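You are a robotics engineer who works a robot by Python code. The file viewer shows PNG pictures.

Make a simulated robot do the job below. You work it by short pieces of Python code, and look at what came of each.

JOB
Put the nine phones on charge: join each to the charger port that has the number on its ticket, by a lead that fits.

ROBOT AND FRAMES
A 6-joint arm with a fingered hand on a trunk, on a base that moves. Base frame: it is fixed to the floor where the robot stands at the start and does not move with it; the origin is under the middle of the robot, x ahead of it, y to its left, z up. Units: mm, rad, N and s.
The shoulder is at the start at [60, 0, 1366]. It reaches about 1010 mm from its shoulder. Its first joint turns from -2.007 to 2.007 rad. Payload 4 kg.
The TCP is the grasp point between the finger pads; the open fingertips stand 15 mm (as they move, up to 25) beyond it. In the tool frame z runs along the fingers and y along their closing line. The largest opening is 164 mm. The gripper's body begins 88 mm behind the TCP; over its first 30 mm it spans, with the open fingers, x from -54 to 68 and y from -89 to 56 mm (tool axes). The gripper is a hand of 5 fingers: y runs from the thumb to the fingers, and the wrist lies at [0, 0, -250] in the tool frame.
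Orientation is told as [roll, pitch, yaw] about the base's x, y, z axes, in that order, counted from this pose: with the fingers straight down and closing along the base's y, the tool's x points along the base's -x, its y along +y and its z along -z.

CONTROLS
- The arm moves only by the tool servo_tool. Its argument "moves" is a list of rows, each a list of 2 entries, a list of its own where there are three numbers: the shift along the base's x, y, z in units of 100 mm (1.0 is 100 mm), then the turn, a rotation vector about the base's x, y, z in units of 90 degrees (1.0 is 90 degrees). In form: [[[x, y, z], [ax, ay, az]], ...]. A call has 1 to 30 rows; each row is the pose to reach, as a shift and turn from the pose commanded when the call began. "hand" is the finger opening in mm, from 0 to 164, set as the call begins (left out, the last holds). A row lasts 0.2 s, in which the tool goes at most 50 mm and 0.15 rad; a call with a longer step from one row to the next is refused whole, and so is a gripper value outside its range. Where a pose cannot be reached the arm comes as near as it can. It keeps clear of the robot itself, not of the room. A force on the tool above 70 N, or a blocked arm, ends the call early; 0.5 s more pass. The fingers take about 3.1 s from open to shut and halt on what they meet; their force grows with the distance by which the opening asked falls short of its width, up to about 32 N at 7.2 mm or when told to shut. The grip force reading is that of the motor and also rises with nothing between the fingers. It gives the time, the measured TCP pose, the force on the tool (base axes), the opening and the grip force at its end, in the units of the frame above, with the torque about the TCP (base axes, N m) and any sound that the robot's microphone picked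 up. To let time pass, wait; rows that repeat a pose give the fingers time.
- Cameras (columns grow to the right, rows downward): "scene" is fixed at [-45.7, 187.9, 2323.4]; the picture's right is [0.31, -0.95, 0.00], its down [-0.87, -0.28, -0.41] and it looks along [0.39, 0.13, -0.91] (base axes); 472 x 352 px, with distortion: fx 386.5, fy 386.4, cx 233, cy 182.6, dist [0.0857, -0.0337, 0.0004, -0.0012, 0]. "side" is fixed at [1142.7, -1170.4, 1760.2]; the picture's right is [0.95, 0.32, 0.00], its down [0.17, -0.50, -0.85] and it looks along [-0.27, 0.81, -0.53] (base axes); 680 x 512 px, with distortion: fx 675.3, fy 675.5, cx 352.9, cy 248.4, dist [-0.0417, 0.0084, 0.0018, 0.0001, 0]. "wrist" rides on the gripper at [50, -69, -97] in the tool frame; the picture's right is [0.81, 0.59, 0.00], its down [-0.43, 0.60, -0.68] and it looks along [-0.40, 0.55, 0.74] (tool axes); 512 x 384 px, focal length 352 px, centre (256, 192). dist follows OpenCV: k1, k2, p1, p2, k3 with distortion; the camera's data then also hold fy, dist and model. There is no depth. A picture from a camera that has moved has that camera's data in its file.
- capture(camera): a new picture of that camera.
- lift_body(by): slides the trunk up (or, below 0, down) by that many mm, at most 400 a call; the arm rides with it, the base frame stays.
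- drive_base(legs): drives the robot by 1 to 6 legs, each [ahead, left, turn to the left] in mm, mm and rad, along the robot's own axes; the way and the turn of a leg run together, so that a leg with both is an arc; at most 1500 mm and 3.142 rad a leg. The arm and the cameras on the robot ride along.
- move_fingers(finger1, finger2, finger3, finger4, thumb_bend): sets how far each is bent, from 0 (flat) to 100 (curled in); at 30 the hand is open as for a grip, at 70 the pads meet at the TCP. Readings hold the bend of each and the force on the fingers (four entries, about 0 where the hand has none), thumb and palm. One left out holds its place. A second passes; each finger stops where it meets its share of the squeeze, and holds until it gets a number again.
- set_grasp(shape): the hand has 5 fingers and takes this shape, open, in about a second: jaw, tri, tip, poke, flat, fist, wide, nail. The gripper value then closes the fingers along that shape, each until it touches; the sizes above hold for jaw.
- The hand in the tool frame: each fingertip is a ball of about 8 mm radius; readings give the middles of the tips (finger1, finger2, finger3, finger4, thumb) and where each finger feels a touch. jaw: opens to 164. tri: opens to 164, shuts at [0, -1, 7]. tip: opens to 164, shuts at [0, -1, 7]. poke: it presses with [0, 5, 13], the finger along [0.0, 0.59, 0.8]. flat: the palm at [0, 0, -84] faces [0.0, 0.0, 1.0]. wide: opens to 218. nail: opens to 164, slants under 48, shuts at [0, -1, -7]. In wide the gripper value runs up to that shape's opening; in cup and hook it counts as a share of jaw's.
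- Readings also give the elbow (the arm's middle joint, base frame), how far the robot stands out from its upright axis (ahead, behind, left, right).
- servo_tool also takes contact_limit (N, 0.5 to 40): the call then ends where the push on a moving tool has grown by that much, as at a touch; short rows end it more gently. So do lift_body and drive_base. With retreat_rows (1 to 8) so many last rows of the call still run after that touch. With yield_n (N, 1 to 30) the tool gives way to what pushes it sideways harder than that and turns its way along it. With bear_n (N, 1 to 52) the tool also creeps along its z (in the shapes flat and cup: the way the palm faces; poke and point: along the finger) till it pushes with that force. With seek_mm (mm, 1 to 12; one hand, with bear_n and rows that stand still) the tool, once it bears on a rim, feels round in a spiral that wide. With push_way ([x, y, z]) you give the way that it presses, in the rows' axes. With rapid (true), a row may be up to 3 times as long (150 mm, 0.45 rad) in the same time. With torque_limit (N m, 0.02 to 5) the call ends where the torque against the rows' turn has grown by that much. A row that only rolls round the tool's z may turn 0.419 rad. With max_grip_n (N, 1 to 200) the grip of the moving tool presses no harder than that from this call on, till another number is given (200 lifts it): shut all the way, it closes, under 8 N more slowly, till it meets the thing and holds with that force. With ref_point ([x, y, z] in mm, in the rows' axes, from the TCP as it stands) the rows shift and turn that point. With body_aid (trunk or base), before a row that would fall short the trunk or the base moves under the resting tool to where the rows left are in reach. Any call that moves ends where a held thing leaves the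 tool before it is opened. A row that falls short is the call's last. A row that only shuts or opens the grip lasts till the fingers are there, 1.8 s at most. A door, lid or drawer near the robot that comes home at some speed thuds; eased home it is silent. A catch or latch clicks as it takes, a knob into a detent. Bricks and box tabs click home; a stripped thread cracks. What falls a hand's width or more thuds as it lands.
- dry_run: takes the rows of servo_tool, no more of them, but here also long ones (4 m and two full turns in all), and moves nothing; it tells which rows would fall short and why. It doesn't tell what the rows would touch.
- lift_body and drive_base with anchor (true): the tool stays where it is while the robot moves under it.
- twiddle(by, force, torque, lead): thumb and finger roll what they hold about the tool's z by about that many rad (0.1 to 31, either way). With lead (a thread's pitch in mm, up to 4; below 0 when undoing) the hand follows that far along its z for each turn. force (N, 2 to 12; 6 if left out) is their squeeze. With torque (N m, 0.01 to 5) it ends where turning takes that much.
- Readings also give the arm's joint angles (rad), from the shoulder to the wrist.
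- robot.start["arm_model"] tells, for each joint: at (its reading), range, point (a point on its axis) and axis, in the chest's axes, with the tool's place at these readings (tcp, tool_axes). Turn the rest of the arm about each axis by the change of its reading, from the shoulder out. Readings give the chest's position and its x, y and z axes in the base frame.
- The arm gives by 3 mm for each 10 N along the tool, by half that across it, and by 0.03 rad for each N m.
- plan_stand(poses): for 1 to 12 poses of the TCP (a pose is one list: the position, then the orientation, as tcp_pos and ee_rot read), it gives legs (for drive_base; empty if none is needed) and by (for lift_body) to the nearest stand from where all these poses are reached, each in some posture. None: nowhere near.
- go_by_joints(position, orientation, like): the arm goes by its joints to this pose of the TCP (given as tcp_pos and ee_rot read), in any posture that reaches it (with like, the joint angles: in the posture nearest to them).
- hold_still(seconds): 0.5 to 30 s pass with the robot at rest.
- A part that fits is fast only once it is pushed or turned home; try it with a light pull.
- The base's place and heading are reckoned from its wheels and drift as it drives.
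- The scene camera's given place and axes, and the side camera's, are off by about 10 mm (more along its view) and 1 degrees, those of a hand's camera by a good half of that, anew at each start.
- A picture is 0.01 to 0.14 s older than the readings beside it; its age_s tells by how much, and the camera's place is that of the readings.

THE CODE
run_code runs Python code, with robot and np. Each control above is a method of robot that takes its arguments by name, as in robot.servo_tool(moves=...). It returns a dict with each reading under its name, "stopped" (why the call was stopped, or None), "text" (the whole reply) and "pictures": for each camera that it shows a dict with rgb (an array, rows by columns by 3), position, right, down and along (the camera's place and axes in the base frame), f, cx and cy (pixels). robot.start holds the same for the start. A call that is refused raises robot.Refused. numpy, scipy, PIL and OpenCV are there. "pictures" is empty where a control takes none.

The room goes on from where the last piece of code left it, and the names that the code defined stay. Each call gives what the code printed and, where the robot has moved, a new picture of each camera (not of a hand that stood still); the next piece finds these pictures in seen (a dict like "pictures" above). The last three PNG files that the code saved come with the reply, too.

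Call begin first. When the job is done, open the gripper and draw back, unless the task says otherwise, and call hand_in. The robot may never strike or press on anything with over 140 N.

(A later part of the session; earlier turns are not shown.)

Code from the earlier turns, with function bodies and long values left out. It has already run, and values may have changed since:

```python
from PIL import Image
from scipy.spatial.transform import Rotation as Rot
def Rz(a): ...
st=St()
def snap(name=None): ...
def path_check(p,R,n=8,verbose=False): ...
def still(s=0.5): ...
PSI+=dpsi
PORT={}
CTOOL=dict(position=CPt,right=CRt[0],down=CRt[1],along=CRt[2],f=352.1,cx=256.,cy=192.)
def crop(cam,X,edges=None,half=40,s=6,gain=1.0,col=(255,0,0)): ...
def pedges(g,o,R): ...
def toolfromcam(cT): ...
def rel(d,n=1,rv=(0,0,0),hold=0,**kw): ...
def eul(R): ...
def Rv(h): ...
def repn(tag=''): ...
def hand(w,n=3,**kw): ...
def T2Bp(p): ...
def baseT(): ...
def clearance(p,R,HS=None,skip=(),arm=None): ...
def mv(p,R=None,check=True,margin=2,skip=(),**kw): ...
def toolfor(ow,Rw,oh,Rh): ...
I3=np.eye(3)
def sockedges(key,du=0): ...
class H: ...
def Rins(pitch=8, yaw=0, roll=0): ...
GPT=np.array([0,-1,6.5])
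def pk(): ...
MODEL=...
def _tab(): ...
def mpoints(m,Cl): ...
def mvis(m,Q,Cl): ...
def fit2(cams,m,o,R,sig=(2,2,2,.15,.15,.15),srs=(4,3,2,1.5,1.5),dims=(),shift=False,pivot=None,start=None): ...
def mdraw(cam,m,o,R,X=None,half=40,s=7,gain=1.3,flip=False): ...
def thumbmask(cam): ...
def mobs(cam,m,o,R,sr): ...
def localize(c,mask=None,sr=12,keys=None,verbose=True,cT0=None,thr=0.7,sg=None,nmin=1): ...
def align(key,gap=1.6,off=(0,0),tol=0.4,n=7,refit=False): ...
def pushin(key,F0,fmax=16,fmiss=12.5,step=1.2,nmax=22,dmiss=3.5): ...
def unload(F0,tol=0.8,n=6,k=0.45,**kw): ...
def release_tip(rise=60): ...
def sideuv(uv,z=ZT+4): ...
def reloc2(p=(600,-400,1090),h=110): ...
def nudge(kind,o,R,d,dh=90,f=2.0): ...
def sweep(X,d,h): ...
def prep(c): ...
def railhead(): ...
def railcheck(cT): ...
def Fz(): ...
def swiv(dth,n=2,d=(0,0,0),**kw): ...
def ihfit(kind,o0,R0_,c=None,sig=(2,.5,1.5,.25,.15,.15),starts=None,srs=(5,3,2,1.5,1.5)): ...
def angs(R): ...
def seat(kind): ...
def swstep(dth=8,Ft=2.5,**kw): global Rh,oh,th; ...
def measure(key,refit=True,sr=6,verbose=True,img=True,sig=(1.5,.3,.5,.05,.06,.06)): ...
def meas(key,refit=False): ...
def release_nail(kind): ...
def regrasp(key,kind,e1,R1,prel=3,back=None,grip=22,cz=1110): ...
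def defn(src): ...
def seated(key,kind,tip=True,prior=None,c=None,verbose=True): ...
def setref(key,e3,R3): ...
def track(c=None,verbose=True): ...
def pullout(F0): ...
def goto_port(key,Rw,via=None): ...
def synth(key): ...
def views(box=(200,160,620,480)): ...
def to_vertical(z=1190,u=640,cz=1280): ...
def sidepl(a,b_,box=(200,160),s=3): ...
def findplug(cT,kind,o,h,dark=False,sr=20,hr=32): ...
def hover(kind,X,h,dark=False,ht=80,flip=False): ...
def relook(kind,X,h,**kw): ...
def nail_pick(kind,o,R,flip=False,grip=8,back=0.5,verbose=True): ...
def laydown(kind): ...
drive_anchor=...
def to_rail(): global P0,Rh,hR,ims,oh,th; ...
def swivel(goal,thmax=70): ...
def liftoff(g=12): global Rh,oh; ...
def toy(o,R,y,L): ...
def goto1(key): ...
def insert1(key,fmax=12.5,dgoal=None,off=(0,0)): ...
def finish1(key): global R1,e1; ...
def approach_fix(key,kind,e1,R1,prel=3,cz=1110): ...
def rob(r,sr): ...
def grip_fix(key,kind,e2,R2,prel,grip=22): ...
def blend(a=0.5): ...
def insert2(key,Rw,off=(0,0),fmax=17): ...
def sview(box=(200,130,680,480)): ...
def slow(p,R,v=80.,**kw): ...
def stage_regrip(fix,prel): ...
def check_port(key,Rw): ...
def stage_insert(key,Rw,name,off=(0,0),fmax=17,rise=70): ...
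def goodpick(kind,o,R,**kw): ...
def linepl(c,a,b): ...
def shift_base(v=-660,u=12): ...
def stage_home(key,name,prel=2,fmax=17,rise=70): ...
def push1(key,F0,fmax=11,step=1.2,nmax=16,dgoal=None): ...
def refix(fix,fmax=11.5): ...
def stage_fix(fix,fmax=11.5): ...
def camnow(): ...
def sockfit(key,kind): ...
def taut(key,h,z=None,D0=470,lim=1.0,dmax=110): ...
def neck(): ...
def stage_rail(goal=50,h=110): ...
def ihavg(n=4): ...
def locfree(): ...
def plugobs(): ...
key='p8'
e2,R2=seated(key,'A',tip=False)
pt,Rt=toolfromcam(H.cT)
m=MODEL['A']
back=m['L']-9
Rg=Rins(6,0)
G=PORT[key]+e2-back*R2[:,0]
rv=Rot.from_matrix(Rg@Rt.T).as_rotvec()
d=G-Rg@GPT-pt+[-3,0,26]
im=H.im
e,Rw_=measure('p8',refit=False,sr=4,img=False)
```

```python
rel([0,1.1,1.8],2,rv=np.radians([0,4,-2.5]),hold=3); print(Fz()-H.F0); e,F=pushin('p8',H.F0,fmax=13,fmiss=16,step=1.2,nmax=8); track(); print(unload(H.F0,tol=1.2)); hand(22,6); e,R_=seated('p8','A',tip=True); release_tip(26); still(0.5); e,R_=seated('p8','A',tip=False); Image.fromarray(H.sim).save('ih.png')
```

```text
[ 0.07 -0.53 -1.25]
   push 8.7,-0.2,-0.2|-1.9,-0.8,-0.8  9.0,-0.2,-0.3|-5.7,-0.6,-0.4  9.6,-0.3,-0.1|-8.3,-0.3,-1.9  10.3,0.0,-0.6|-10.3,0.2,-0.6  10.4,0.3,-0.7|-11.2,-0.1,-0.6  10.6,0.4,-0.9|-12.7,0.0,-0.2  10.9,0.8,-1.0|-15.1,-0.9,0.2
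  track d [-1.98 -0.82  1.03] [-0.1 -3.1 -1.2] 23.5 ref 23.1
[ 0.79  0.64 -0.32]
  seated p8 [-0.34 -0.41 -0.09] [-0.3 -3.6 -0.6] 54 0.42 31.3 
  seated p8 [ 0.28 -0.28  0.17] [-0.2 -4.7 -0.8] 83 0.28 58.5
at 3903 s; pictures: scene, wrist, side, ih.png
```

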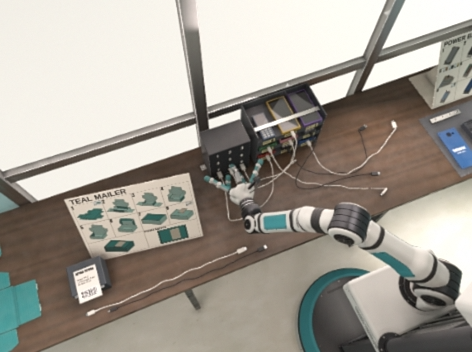

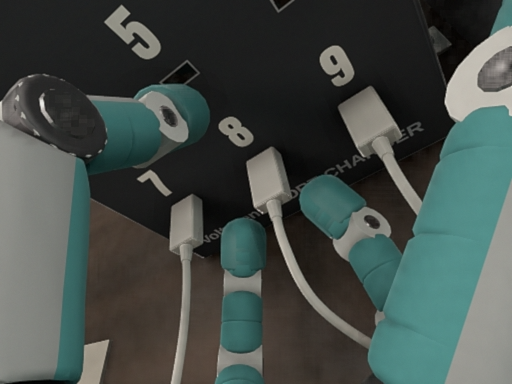

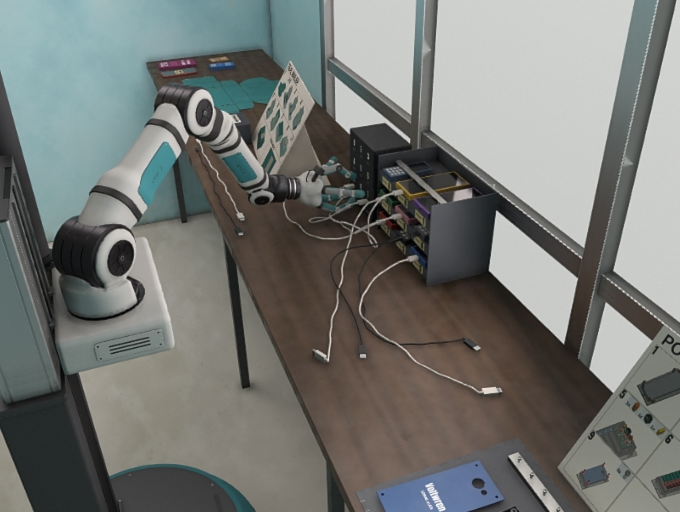

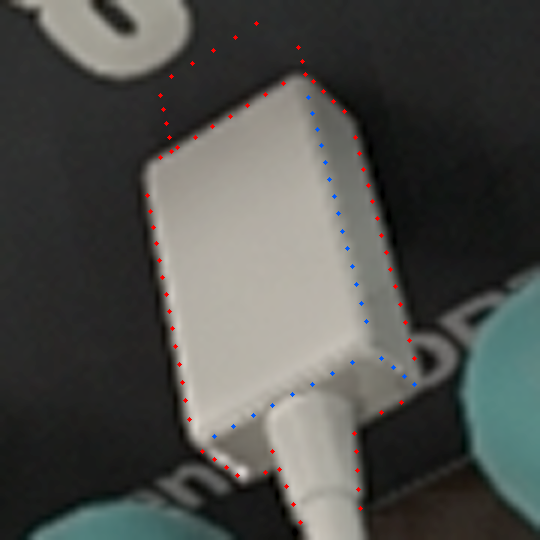

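```python
c=snap()
for k in ['p7','p8','p9']: seated(k,'A',tip=False,c=c)
rel([-6,0,44],5,hold=1,contact_limit=4); to_vertical(); sc=sview()
```

```text
seated p7 [ 0.89 -0.05  0.15] [ 1.2 -1.8 -1.5] 83 0.31 59.3 
  seated p8 [ 0.29 -0.27  0.18] [-0.2 -4.7 -0.8] 83 0.28 58.1 
  seated p9 [ 0.1  -0.01  0.32] [ 0.1 -0.6  0.6] 66 0.25 53.1 
vertical [-0.002, 0.457, 0.0, 1.632, 0.003, 1.047, 1.571]
at 3920 s; pictures: scene, wrist, side, side.png
```

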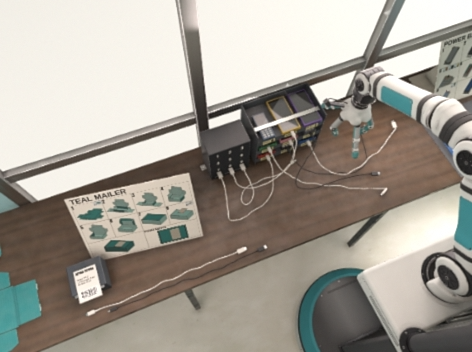

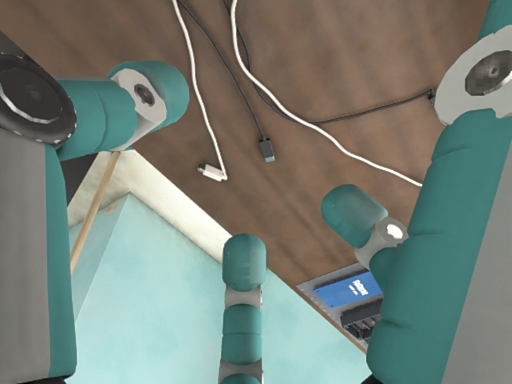

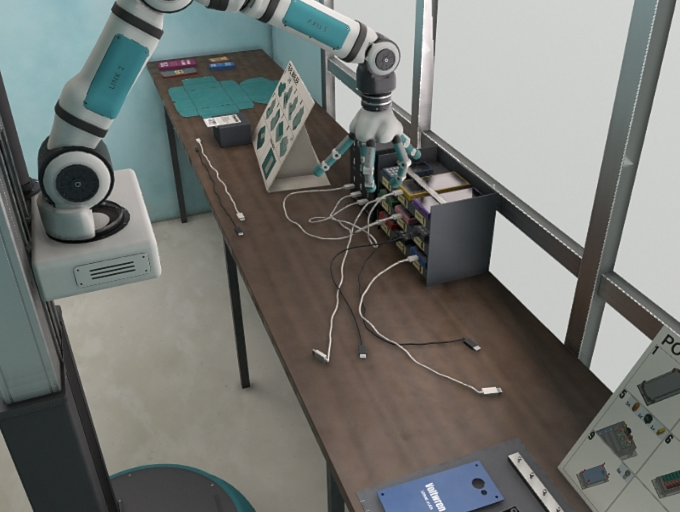

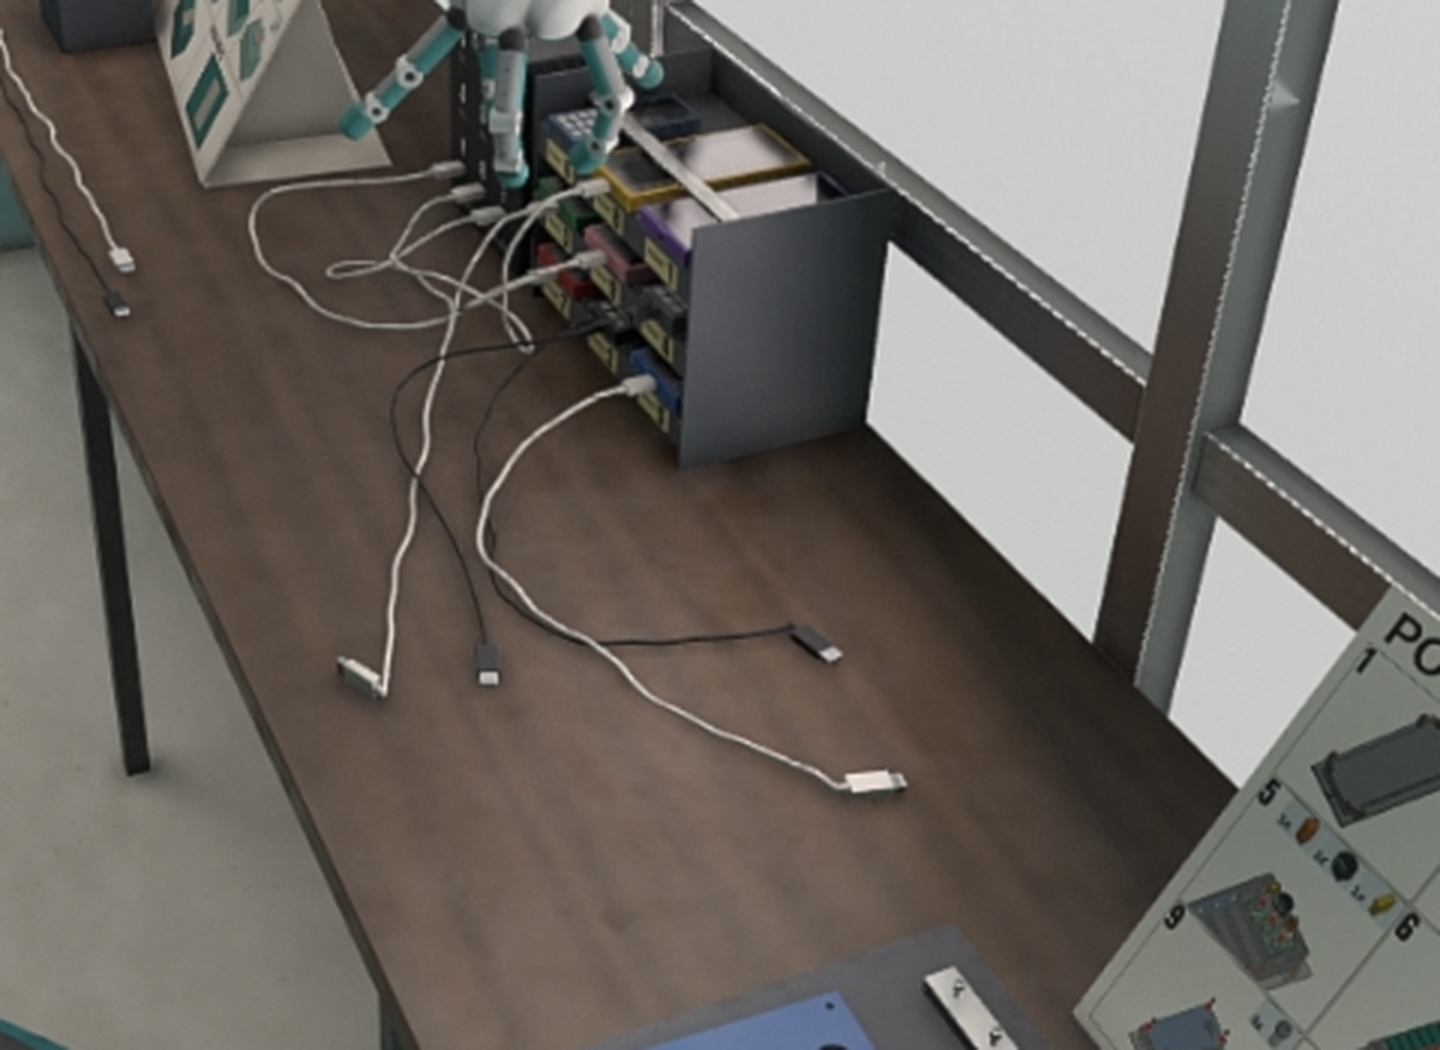

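```python
H.kind='A'; H.dark=True; H.bias=np.zeros(3); H.off=0
X,h=sidepl((486,645),(488,685),box=(200,130)); print(X,h)
mv([580,-580,1080],Rv(-50)); o,R=hover('A',X,h); Image.fromarray(H.im).save('ih.png'); print(st.r['joint angles'])
```

```text
[ 539.53 -648.54  855.3 ] -110.21294981552393
Traceback (most recent call last):
  File "code291", line 3, in <module>
    mv([580,-580,1080],Rv(-50)); o,R=hover('A',X,h); Image.fromarray(H.im).save('ih.png'); print(st.r['joint angles'])
                                     ~~~~~^^^^^^^^^
  File "code151", line 18, in hover
    mv([p[0],p[1],max(p0[2]-60,ZT+ht+60)],Rt); mv(p,Rt,hand=70); still(0.7); return relook(kind,X,h)
    ~~^^^^^^^^^^^^^^^^^^^^^^^^^^^^^^^^^^^^^^^
  File "code80", line 37, in mv
    if w>1.5 or mj>0.8: raise RuntimeError(f'unreachable {w:.1f} {mj:.2f} {q}')
                        ^^^^^^^^^^^^^^^^^^^^^^^^^^^^^^^^^^^^^^^^^^^^^^^^^^^^^^^
RuntimeError: unreachable 16.2 0.11 [0.41 0.58 0.   1.86 0.07 0.7  3.  ]
at 3922 s; pictures: scene, wrist, side
```

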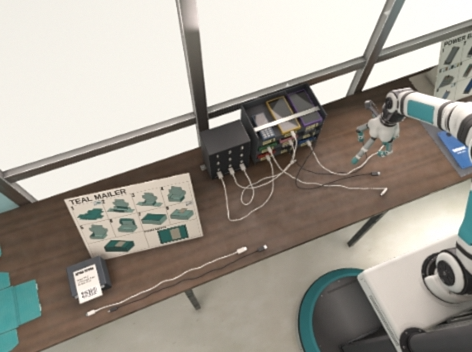

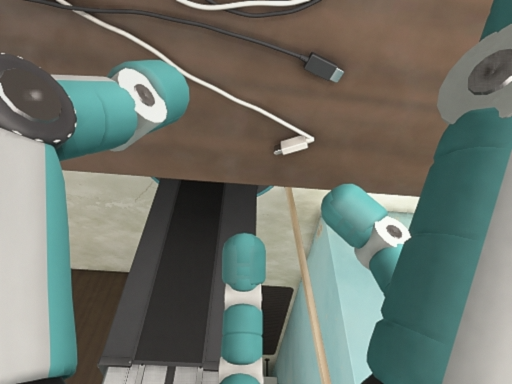

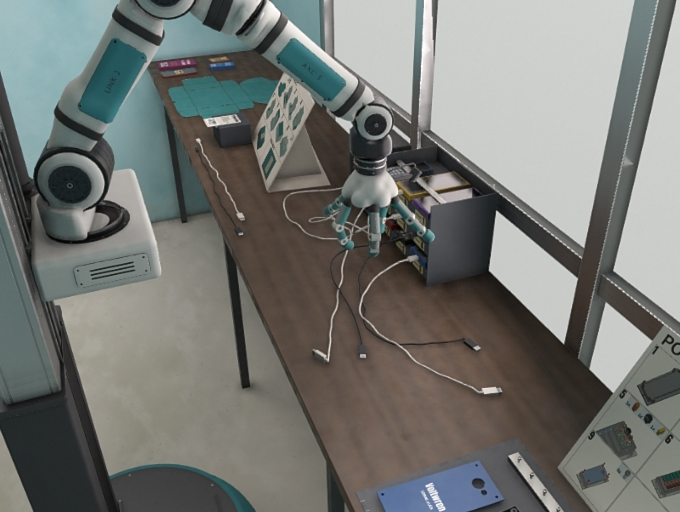

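```python
drive_anchor(15,-360); print(baseT()); o,R=hover('A',X,-104); Image.fromarray(H.im).save('ih.png'); print(st.r['joint angles'])
```

```text
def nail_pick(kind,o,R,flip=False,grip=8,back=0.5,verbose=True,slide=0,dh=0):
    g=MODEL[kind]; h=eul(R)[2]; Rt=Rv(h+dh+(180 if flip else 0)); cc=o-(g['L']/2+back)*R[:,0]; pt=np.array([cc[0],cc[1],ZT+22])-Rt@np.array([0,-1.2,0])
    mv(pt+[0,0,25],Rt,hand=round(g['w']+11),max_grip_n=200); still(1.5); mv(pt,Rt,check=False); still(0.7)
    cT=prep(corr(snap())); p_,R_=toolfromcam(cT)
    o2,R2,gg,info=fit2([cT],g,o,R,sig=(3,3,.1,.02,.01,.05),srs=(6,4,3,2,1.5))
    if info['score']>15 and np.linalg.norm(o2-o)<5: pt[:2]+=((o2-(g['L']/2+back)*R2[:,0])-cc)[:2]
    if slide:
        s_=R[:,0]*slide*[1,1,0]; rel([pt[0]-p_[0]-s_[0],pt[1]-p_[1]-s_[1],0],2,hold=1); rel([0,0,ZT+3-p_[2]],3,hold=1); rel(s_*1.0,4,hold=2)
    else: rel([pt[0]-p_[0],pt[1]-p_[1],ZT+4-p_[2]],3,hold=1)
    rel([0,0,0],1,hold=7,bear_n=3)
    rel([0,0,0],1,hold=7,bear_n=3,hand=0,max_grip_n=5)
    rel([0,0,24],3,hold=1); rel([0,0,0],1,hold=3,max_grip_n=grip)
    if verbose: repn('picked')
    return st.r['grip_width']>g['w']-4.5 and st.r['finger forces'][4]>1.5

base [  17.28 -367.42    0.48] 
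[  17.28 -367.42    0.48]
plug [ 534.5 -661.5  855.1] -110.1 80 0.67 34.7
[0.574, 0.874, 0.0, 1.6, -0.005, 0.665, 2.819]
at 3929 s; pictures: scene, wrist, side, ih.png
```

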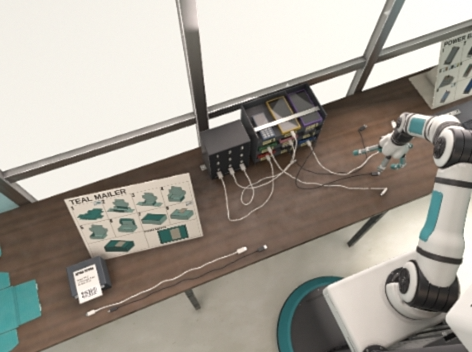

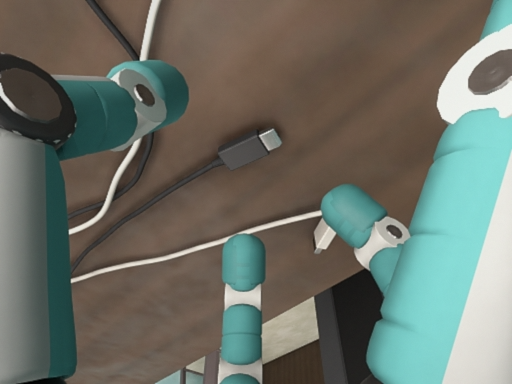

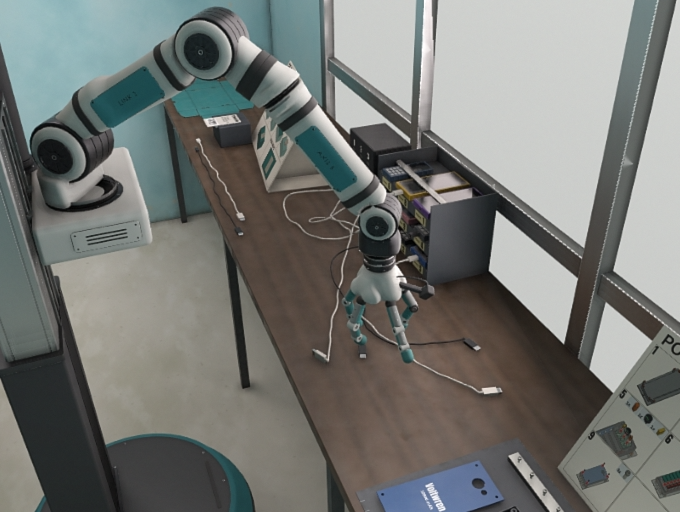

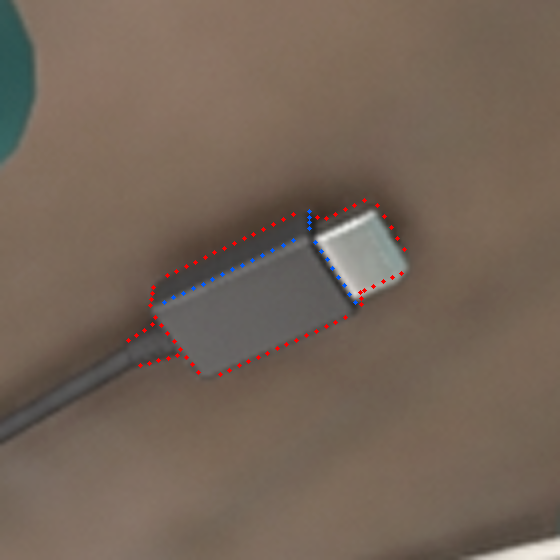

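```python
ok=goodpick('A',o,R,back=1.0); print(ok, st.r['joint angles'])
```

```text
picked p [ 537.22 -643.74  873.95] w 16.9 gf 7.8 ff [0.0, 3.4, 3.1, 0.0, 6.5, 0.0] F [-0.26 -0.19 -0.13] tips [9.4, 13.1, -7.6] [-8.5, 13.3, -7.3] [-0.7, -15.4, -7.6] [[9.4, 4.7, -5.7], [-8.9, 5.9, -4.9], [-0.1, -10.0, -7.3]] 
  in hand [14.7 -0.8 -3.8] th 2 yaw -1 roll 2 21.6
True [0.55, 0.935, 0.0, 1.684, -0.009, 0.524, 2.953]
at 3940 s; pictures: scene, wrist, side, ih.png
```

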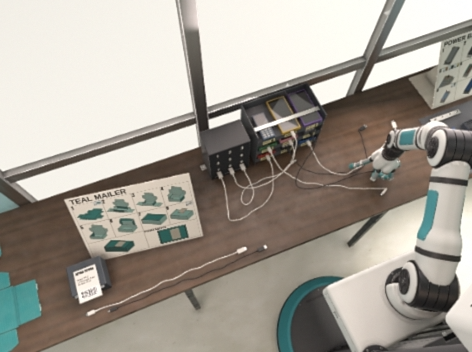

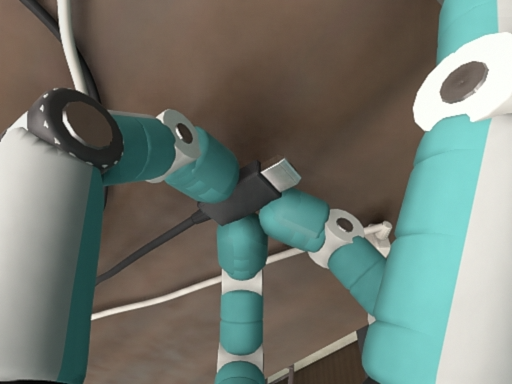

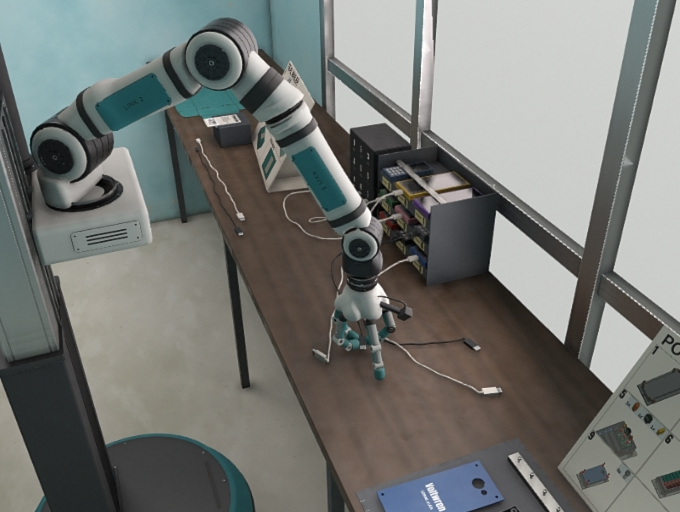

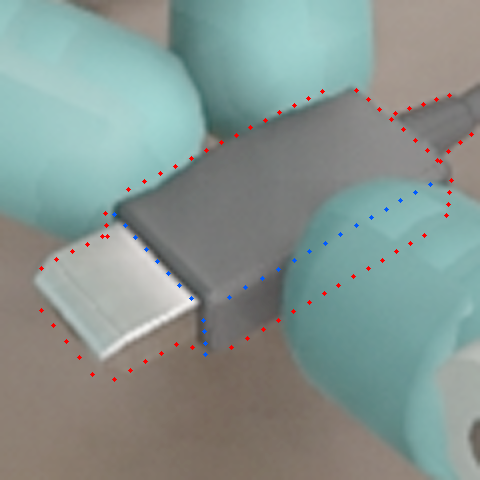

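```python
slow([560,-600,980],Rv(-80),120); slow([580,-520,1080],Rv(-10),120); repn(); stage_rail(55); repn()
```

```text
p [ 580.95 -519.61 1079.65] w 16.6 gf 7.4 ff [0.0, 3.9, 3.8, 0.0, 8.0, 0.0] F [ 0.11  0.29 -0.5 ] tips [9.1, 12.3, -8.1] [-8.8, 12.4, -8.0] [-0.4, -15.7, -8.4] [[9.1, 6.5, -4.7], [-8.8, 6.0, -5.4], [-0.2, -10.1, -6.8]] 
base [   9.82 -484.46    0.36] 
  loc ['t1', 'td9', 'td2', 'tt1', 's1'] rms 0.04 d [-2.38  0.18 -0.21] [ 0.   -0.   -0.08]
over rail [14.3 -0.6 -4.2] th -1 yaw -0 roll 3 23.4
seated p [ 780.72 -492.18 1063.15] w 16.9 gf 4.2 ff [0.0, 2.0, 2.1, 0.0, 5.8, 0.0] F [-0.64  1.57  5.19] tips [9.6, 12.4, -8.2] [-9.1, 13.3, -7.6] [-0.4, -14.7, -8.8] [[9.3, 6.0, -8.1], [-8.8, 6.5, -7.9], [-0.6, -9.5, -8.1]] 
   [14.3  0.1 -5.4] th 2 yaw -1 roll -1 23.0
8 | th 8 yaw -0 roll -1 cen [ 0.2  0.4 -6.1] sc 27.1 w 16.6 ff [0.0, 1.7, 2.3, 0.0, 4.5] F [0.6 0.3 2.7] b 20.0
16 | th 14 yaw -0 roll -3 cen [ 0.2  0.5 -6.5] sc 30.3 w 16.4 ff [0.0, 2.0, 2.0, 0.0, 4.1] F [0.  0.1 1.7] b 20.0
24 | th 20 yaw -0 roll -3 cen [ 0.8  0.2 -7.6] sc 30.2 w 16.4 ff [0.1, 2.4, 2.0, 0.0, 4.5] F [0.5 0.3 2.2] b 20.0
32 | th 25 yaw 0 roll -12 cen [ 0.6  0.7 -8.3] sc 33.2 w 16.4 ff [0.0, 3.0, 0.9, 0.0, 3.7] F [0.1 0.4 1. ] b 20.0
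40 | th 36 yaw 3 roll -16 cen [ 1.4  0.7 -8.8] sc 38.2 w 16.2 ff [0.0, 2.1, 0.8, 0.1, 2.1] F [0.1 0.4 0.5] b 17.0
48 | th 42 yaw 5 roll -31 cen [ 1.9  1.1 -9.2] sc 30.8 w 15.1 ff [0.1, 3.1, 0.5, 0.1, 2.8] F [0.2 0.  0.3] b 18.0
56 | th 49 yaw 7 roll -39 cen [ 2.7  1.1 -9.9] sc 32.3 w 15.4 ff [0.1, 2.8, 0.0, 0.0, 2.4] F [ 0.  -0.2  0.6] b 17.0
64 | th 55 yaw 5 roll -35 cen [ 2.1  2.5 -8.1] sc 27.8 w 15.3 ff [0.0, 3.9, 0.0, 0.1, 3.0] F [0.1 0.1 1.2] b 23.0
off p [ 734.83 -492.03 1076.95] w 12.5 gf 9.4 ff [0.1, 7.6, 1.0, 0.0, 8.3, 0.0] F [-0.08  0.06 -0.24] tips [8.0, 12.0, -8.2] [-6.9, 9.2, -10.2] [-0.4, -12.2, -7.8] [[6.4, 6.2, -7.8], [-0.4, 7.3, -14.4], [1.9, -8.6, -7.4]] 
   [10.8  0.8  2.3] th 56 yaw 3 roll -35 23.6
 p [ 734.83 -492.03 1076.95] w 12.5 gf 9.4 ff [0.1, 7.6, 1.0, 0.0, 8.3, 0.0] F [-0.08  0.06 -0.24] tips [8.0, 12.0, -8.2] [-6.9, 9.2, -10.2] [-0.4, -12.2, -7.8] [[6.4, 6.2, -7.8], [-0.4, 7.3, -14.4], [1.9, -8.6, -7.4]]
at 3988 s; pictures: scene, wrist, side, ih.png
```

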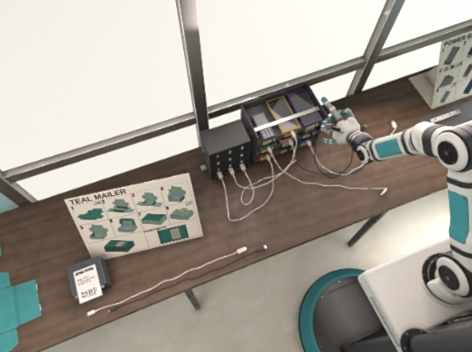

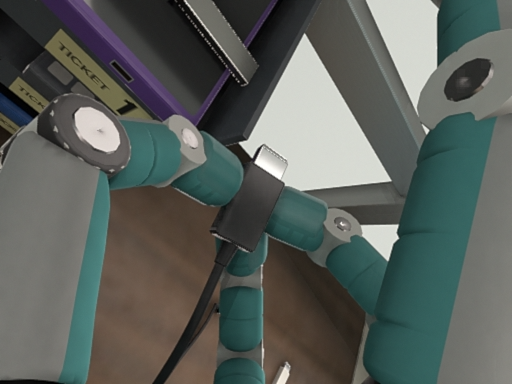

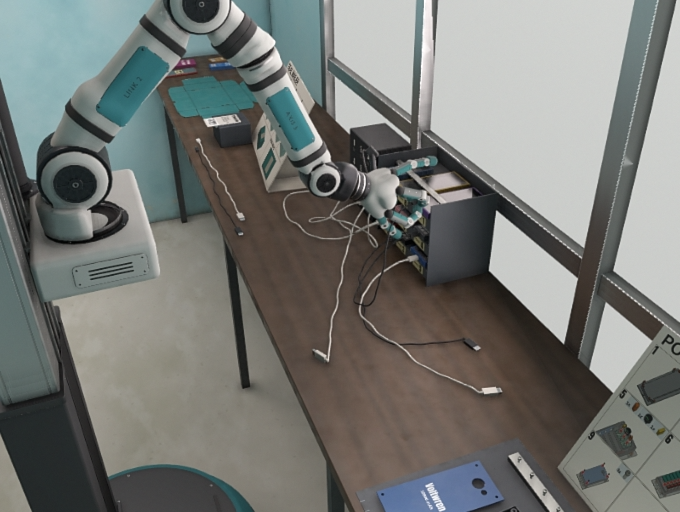

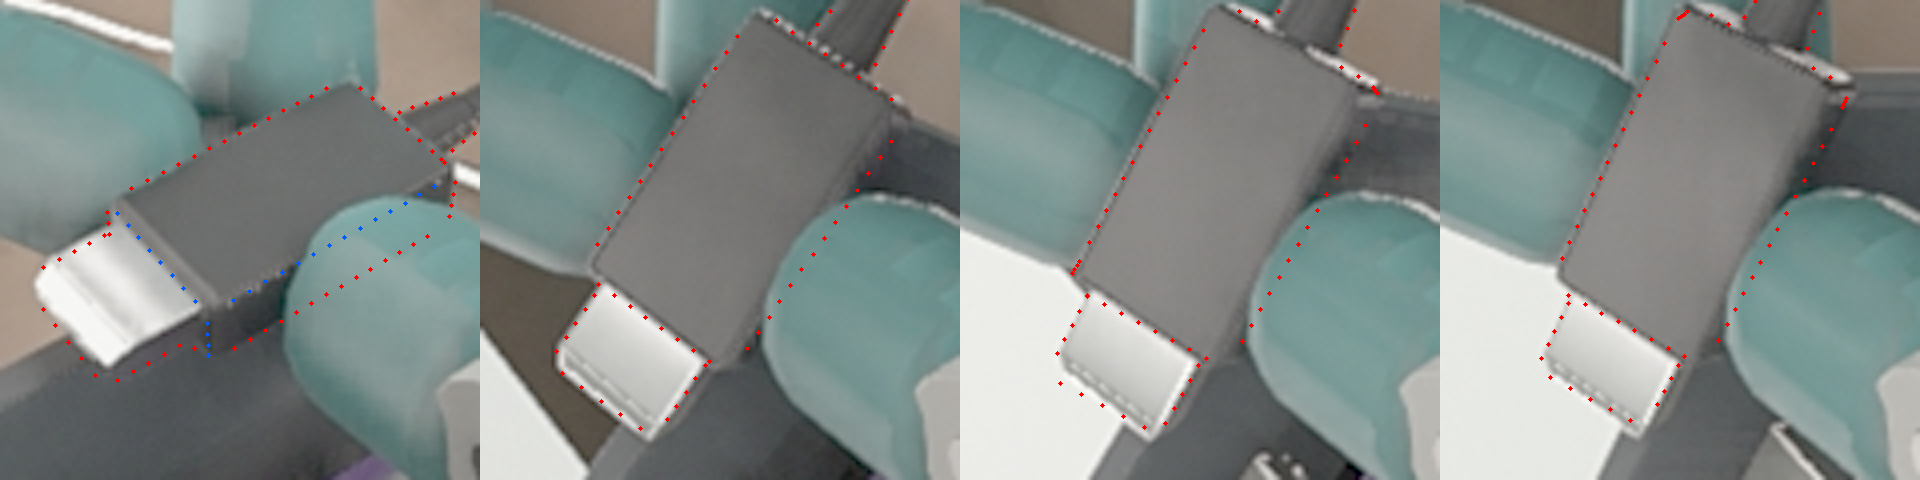

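```python
p,R=toolfor(PORT['p1']-[2.5,0,0],I3,H.o,H.R); print(clearance(p,R), path_check(T2Bp(p),Rz(PSI)@R)); print(R.round(2))
```

```text
(4.8, 'charger', 'finger2.2') (np.float64(5.891810243144248e-13), np.float64(0.15478435403941182), array([-0.67,  1.06,  0.  ,  1.39,  0.75, -0.46,  1.76]))
[[ 0.55 -0.06  0.83]
 [-0.5  -0.82  0.27]
 [ 0.67 -0.57 -0.48]]
            lat=H.off-e[1:]; lat=lat*(np.abs(lat)>0.45); d[1:]=np.clip(0.6*lat,-.8,.8); d[0]=step*0.75 if np.abs(lat).max()<0.9 else (0.2 if e[0]<-0.3 else -0.3)
        rel(d,1,hold=3); F=Fz()-F0
        m['nonose']=1; e,Rw_=measure(key,sr=4,verbose=False,img=False,sig=(1.5,.15,.15,.03,.05,.05)); m['nonose']=0; a=eul(Rw_)
        log.append(f'{e[0]:.1f},{e[1]:.1f},{e[2]:.1f}|{a[0]:.0f},{a[1]:.0f},{a[2]:.0f}|{F[0]:.1f},{F[1]:.1f},{F[2]:.1f}'); H.ims.append(crop(H.cT,PORT[key]-[5,0,0],None,40,5,2.0)[::-1,::-1])
        if F[0]<-fmax or e[0]>dgoal or (abs(a[2])>6.5 and F[0]<-4): break
    print('   push','  '.join(log)); return e,F

    if cc is not None and H.d is not None:
        r_=PORT[key]-cc['position']; r_/=np.linalg.norm(r_); da=0.85*(d[:3]@r_); cc['position']=cc['position']-r_*da; d=d.copy(); d[:3]-=r_*da
    if cc is not None and H.d is None: H.d=d*[1,1,1,0,0,0]; d=d*0
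    if cc is not None: H.d=(np.zeros(6) if H.d is None else H.d)+0.5*d
    if refit:
        o2,R2,info=ihfit(H.kind,H.o,H.R,c,sig=sig,srs=(3,2,1.5,1.5))
        if verbose: print('  ih',o2,angs(R2),info['n'],info['score'])
        if info['score']>12: H.o,H.R=o2,R2
    pt,Rt=toolfromcam(cT); ow=pt+Rt@H.o; Rw=Rt@H.R; tip=ow+Rw[:,0]*g['l']-H.bias
    if verbose: print('  tip-socket',tip-PORT[key],'eul',eul(Rw))
    H.c=c; H.cT=cT; H.tip=tip; H.Rw=Rw; H.Rt=Rt; H.pt=pt
    if img:
        a=crop(cT,PORT[key]-[5,0,0],None,50,6,2.0); b_=crop(cT,PORT[key]-[5,0,0],sockedges(key)+pedges(g,ow,Rw),50,6,2.0); H.im=np.hstack([a,b_])[::-1,::-1]
    return tip-PORT[key],Rw

at 3988 s; pictures: none, as the robot has not moved
```

```python
print(stage_fix('p1'))
```

```text
clear (4.8, 'charger', 'finger2.2')
  loc ['p1', 'pd1', 'pd5'] rms 0.35 d [-1.6   1.32 -1.15] [-0.02 -0.02  0.03]
  ih [11.29  0.49  2.35] th 55 yaw 5 roll -36 41 14.5
  tip-socket [-20.63   0.79   3.77] eul [-1.32 -1.83  1.17]
  loc ['p1', 'pd1'] rms 0.29 d [ 0.17 -0.03 -0.84] [ 0.03 -0.01  0.  ]
  ih [11.02  0.97  2.87] th 57 yaw 3 roll -37 38 12.6
  tip-socket [-4.59 -0.63 -1.35] eul [-0.87  2.27 -0.48]
Traceback (most recent call last):
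  File "code296", line 1, in <module>
    print(stage_fix('p1'))
          ~~~~~~~~~^^^^^^
  File "code251", line 20, in stage_fix
    goto1(fix); return refix(fix,fmax)
                       ~~~~~^^^^^^^^^^
  File "code126", line 7, in align
    e=meas(key,refit); d=np.array([-gap,off[0],off[1]])-e; log.append(e.round(1).tolist())
                                        ~~~^^^
TypeError: 'int' object is not subscriptable
at 4000 s; pictures: scene, wrist, side
```

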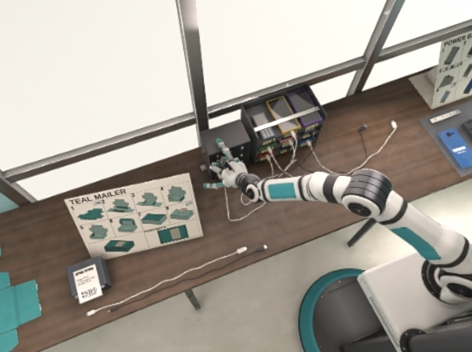

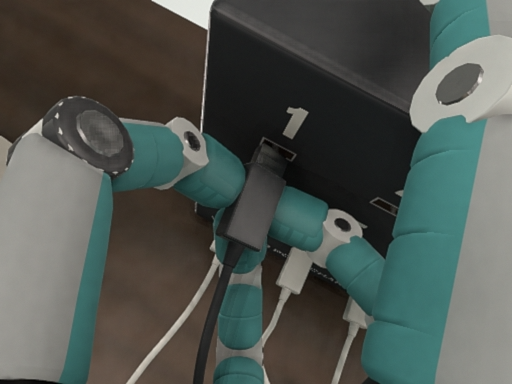

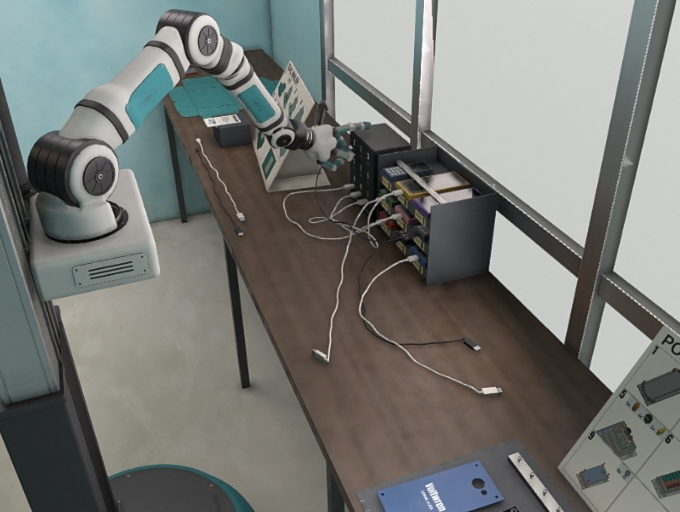

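```python
H.off=np.zeros(2); ihavg(4); e,Rw_=measure('p1',refit=False,sr=4); 
a=crop(H.cT,PORT['p1']-[12,0,0],None,60,6,3.5); g=MODEL['A']; ow=H.pt+H.Rt@H.o
b_=crop(H.cT,PORT['p1']-[12,0,0],sockedges('p1')+pedges(g,ow,Rw_),60,6,3.5); Image.fromarray(np.hstack([a,b_])).save('ih.png')
```

```text
[11.3  0.2  1.6] th 60 yaw 6 roll -32 19.2
    [11.3  0.3  1.6] th 59 yaw 5 roll -34 19.0
    [11.2  0.4  1.8] th 59 yaw 6 roll -34 19.1
    [11.2  0.5  1.8] th 59 yaw 5 roll -35 19.3
  loc ['pd1'] rms 0.0 d [0.16 0.28 0.06] [ 0. -0.  0.]
  tip-socket [-4.05  0.19  2.36] eul [2.7  1.1  2.89]
at 4000 s; pictures: ih.png
```

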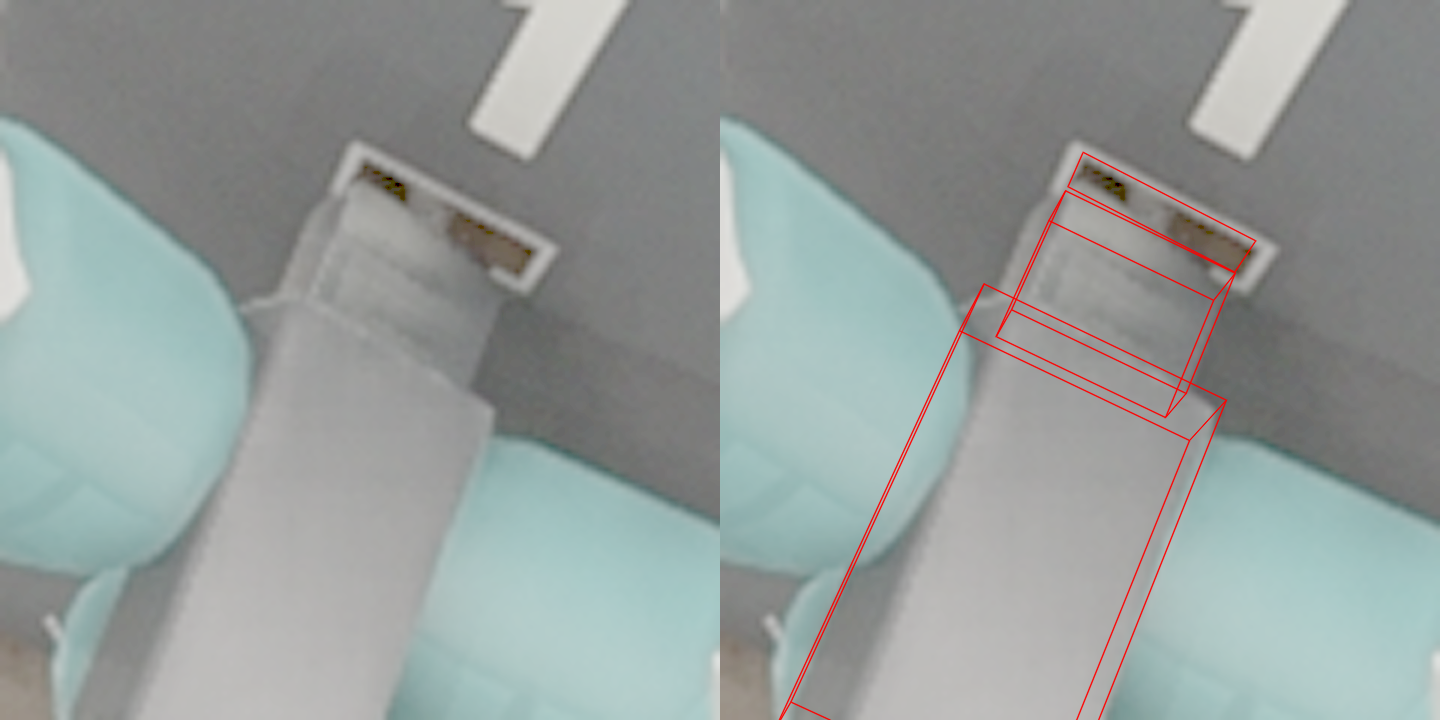

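```python
rel([-40,0,0],4,hold=1); rel([0,0,70],4,hold=2); still(0.6); c=snap()
res=[]
for r_ in [-.6,-.45,-.3,-.15,0,.15,.3,.45,.6]:
    oh,Rh,info=ihfit('A',H.o,H.R,c,sig=(2,1.5,2,.5,.15,.15),starts=[[0,0,0,r_,0,0],[0,1,0,r_,0,0],[0,-1,0,r_,0,0],[0,0,1.5,r_,0,0],[0,0,-1.5,r_,0,0]],srs=(3,2,1.5,1.5)); res.append((info['score'],oh,Rh,H.im)); print(r_,oh.round(1),angs(Rh),info['score'])
res.sort(key=lambda r:-r[0]); Image.fromarray(np.hstack([r[3] for r in res[:3]])).save('ih.png')
```

```text
-0.6 [12.  -0.3  1.2] th 55 yaw 11 roll -50 24.0
-0.45 [11.6  0.2  1.3] th 59 yaw 7 roll -47 25.0
-0.3 [11.7  0.1  1.3] th 59 yaw 7 roll -47 24.9
-0.15 [11.9 -0.4  0.8] th 60 yaw 6 roll -36 24.7
0 [11.6  0.6  2.2] th 54 yaw 11 roll -9 29.3
0.15 [11.7  0.4  1.9] th 53 yaw 11 roll -10 33.0
0.3 [11.7  0.4  1.9] th 53 yaw 11 roll -10 33.2
0.45 [11.8 -0.5  1.3] th 55 yaw 12 roll -10 29.9
0.6 [11.6  0.6  2.2] th 53 yaw 11 roll -9 29.6
at 4003 s; pictures: scene, wrist, side, ih.png
```

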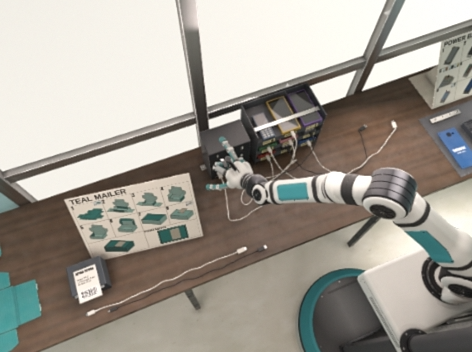

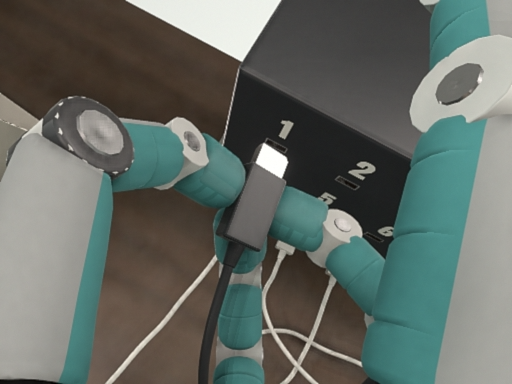

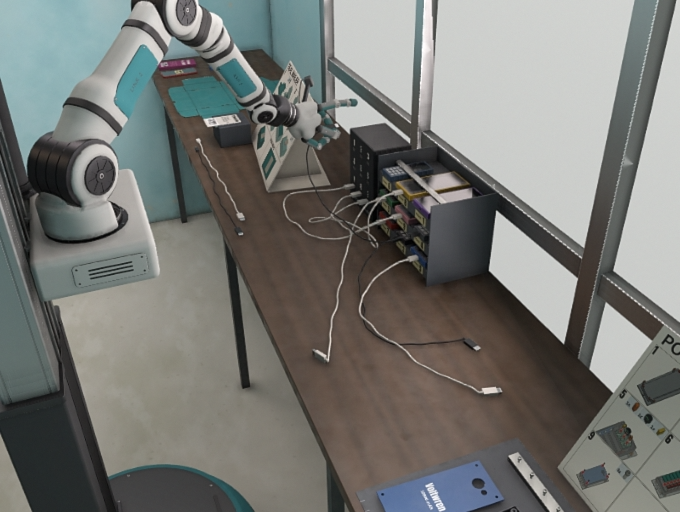

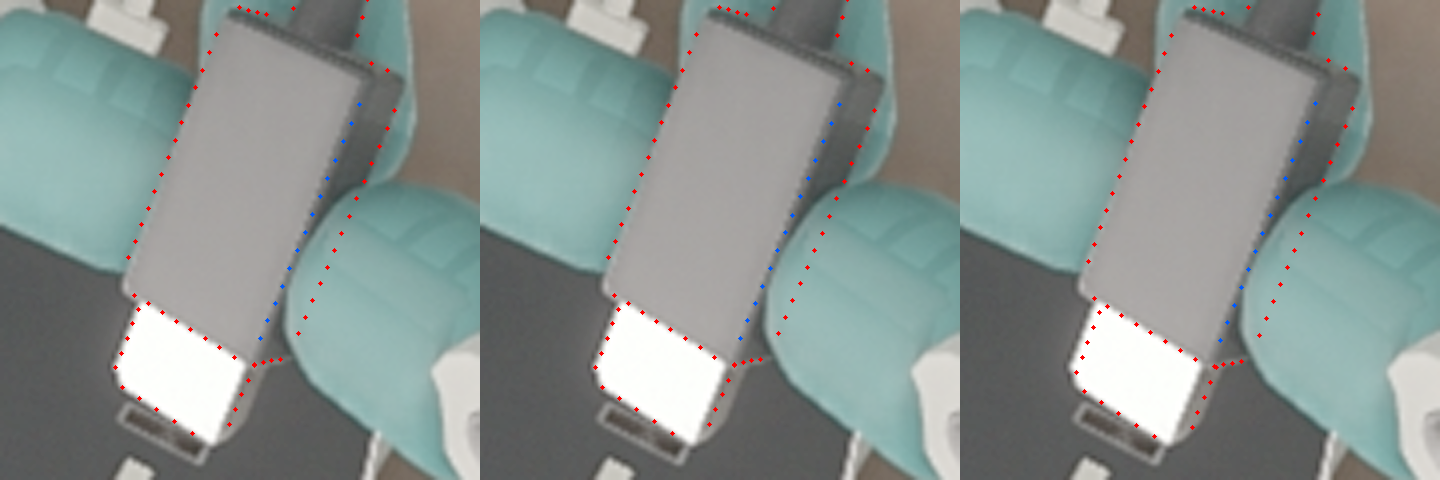

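```python
H.o,H.R=res[0][1],res[0][2]
rng=np.random.default_rng(0); res=[]
for i in range(14):
    s_=rng.normal(size=6)*[.7,.8,1.2,.1,.05,.05]
    oh,Rh,info=ihfit('A',H.o,H.R,c,sig=(3,3,3,.5,.3,.3),starts=[s_],srs=(3,2,1.5,1.5,1.2)); res.append((info['score'],oh,Rh,H.im))
res.sort(key=lambda r:-r[0])
for r in res: print(r[0],r[1].round(1),angs(r[2]))
Image.fromarray(np.hstack([r[3] for r in res[:3]])).save('ih.png'); repn()
```

```text
32.9 [11.4  0.8  2.4] th 53 yaw 11 roll -11
32.4 [11.4  0.8  2.5] th 53 yaw 12 roll -10
31.4 [11.6  0.5  2.2] th 53 yaw 12 roll -9
31.1 [11.4  1.   2.7] th 53 yaw 12 roll -9
31.0 [11.4  0.9  2.6] th 53 yaw 12 roll -9
31.0 [11.4  0.9  2.6] th 53 yaw 12 roll -9
30.3 [11.4  1.   2.7] th 53 yaw 12 roll -9
29.6 [11.5  0.5  2.2] th 54 yaw 11 roll -16
28.6 [11.6 -0.2  1.7] th 55 yaw 11 roll -17
26.4 [13.  -1.9  1. ] th 48 yaw 17 roll -20
24.3 [10.8  0.9  3.5] th 54 yaw 13 roll -8
23.2 [14.  -0.7  0.7] th 42 yaw 21 roll -14
20.6 [11.   2.2  3.6] th 56 yaw 11 roll -16
16.9 [10.8  1.7  4. ] th 52 yaw 8 roll -23
 p [ 708.62  -31.81 1082.35] w 10.2 gf 8.6 ff [0.0, 7.1, 1.6, 0.0, 8.2, 0.0] F [ 0.07 -0.43 -0.32] tips [7.6, 13.3, -6.3] [-6.0, 8.4, -8.6] [0.1, -11.7, -8.3] [[5.9, 8.3, -7.2], [-0.9, 7.7, -13.1], [1.7, -6.8, -6.8]]
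at 4003 s; pictures: ih.png
```

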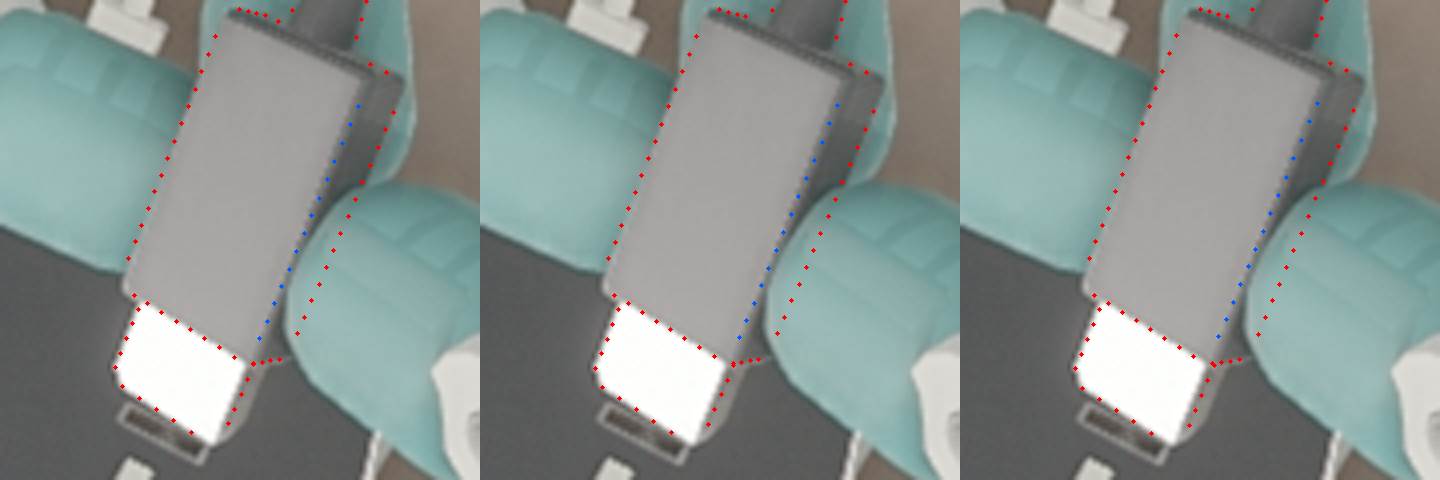

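```python
T_=np.array([t for t in st.r['touch'] if t])
for r in res[:10:3]: print(r[0],angs(r[2]),((T_-r[1])@r[2]).round(1).tolist())
ct=prep(CTOOL|{'rgb':c['rgb']}); g=MODEL['A']
best=[]
for i in range(10):
    s_=rng.normal(size=6)*[.5,.6,.8,.1,.04,.04]
    o_,R_,mm,info=fit2([ct],g,res[0][1],res[0][2],sig=(3,3,3,.5,.3,.3),srs=(3,2,1.5,1.5,1.2),start=s_,dims=('w','h','mw','mh')); best.append((info['score'],o_,R_,mm))
best.sort(key=lambda r:-r[0])
for r in best[:5]: print(r[0],r[1].round(1),angs(r[2]),{k:round(r[3][k],1) for k in('w','h','mw','mh')},((T_-r[1])@r[2]).round(1).tolist())
r=best[0]; X0=r[1]-r[2][:,0]*10
Image.fromarray(np.hstack([crop(ct,X0,None,62,7,2.2),crop(ct,X0,pedges(g,res[0][1],res[0][2]),62,7,2.2)])).save('ih.png')
```

```text
32.9 th 53 yaw 11 roll -11 [[-12.3, -5.4, 0.3], [-20.8, -2.7, -1.2], [-11.5, 10.3, -0.4]]
31.1 th 53 yaw 12 roll -9 [[-12.4, -5.1, 0.8], [-20.9, -2.4, -0.6], [-11.5, 10.5, -0.2]]
30.3 th 53 yaw 12 roll -9 [[-12.4, -5.1, 0.8], [-20.9, -2.4, -0.6], [-11.6, 10.5, -0.2]]
26.4 th 48 yaw 17 roll -20 [[-13.3, -6.2, -2.2], [-21.7, -2.9, -2.2], [-11.3, 9.2, -0.2]]
41.8 [11.2  0.3  2.3] th 53 yaw 13 roll -9 {'w': np.float64(16.0), 'h': np.float64(8.6), 'mw': np.float64(12.9), 'mh': np.float64(4.9)} [[-12.3, -5.6, 0.7], [-20.8, -2.7, -0.8], [-11.1, 10.0, -0.5]]
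41.8 [11.2  0.3  2.4] th 53 yaw 13 roll -9 {'w': np.float64(16.0), 'h': np.float64(8.6), 'mw': np.float64(12.9), 'mh': np.float64(4.9)} [[-12.3, -5.5, 0.7], [-20.8, -2.7, -0.8], [-11.1, 10.0, -0.5]]
41.8 [11.2  0.3  2.3] th 53 yaw 13 roll -9 {'w': np.float64(16.0), 'h': np.float64(8.6), 'mw': np.float64(12.9), 'mh': np.float64(4.9)} [[-12.3, -5.6, 0.7], [-20.8, -2.7, -0.8], [-11.1, 10.0, -0.5]]
41.7 [11.2  0.3  2.4] th 53 yaw 13 roll -9 {'w': np.float64(16.0), 'h': np.float64(8.6), 'mw': np.float64(12.9), 'mh': np.float64(4.9)} [[-12.3, -5.5, 0.7], [-20.8, -2.7, -0.7], [-11.1, 10.0, -0.5]]
41.6 [11.2  0.3  2.3] th 53 yaw 13 roll -9 {'w': np.float64(16.0), 'h': np.float64(8.6), 'mw': np.float64(12.9), 'mh': np.float64(4.9)} [[-12.3, -5.6, 0.7], [-20.8, -2.7, -0.8], [-11.1, 10.0, -0.5]]
at 4003 s; pictures: ih.png
```

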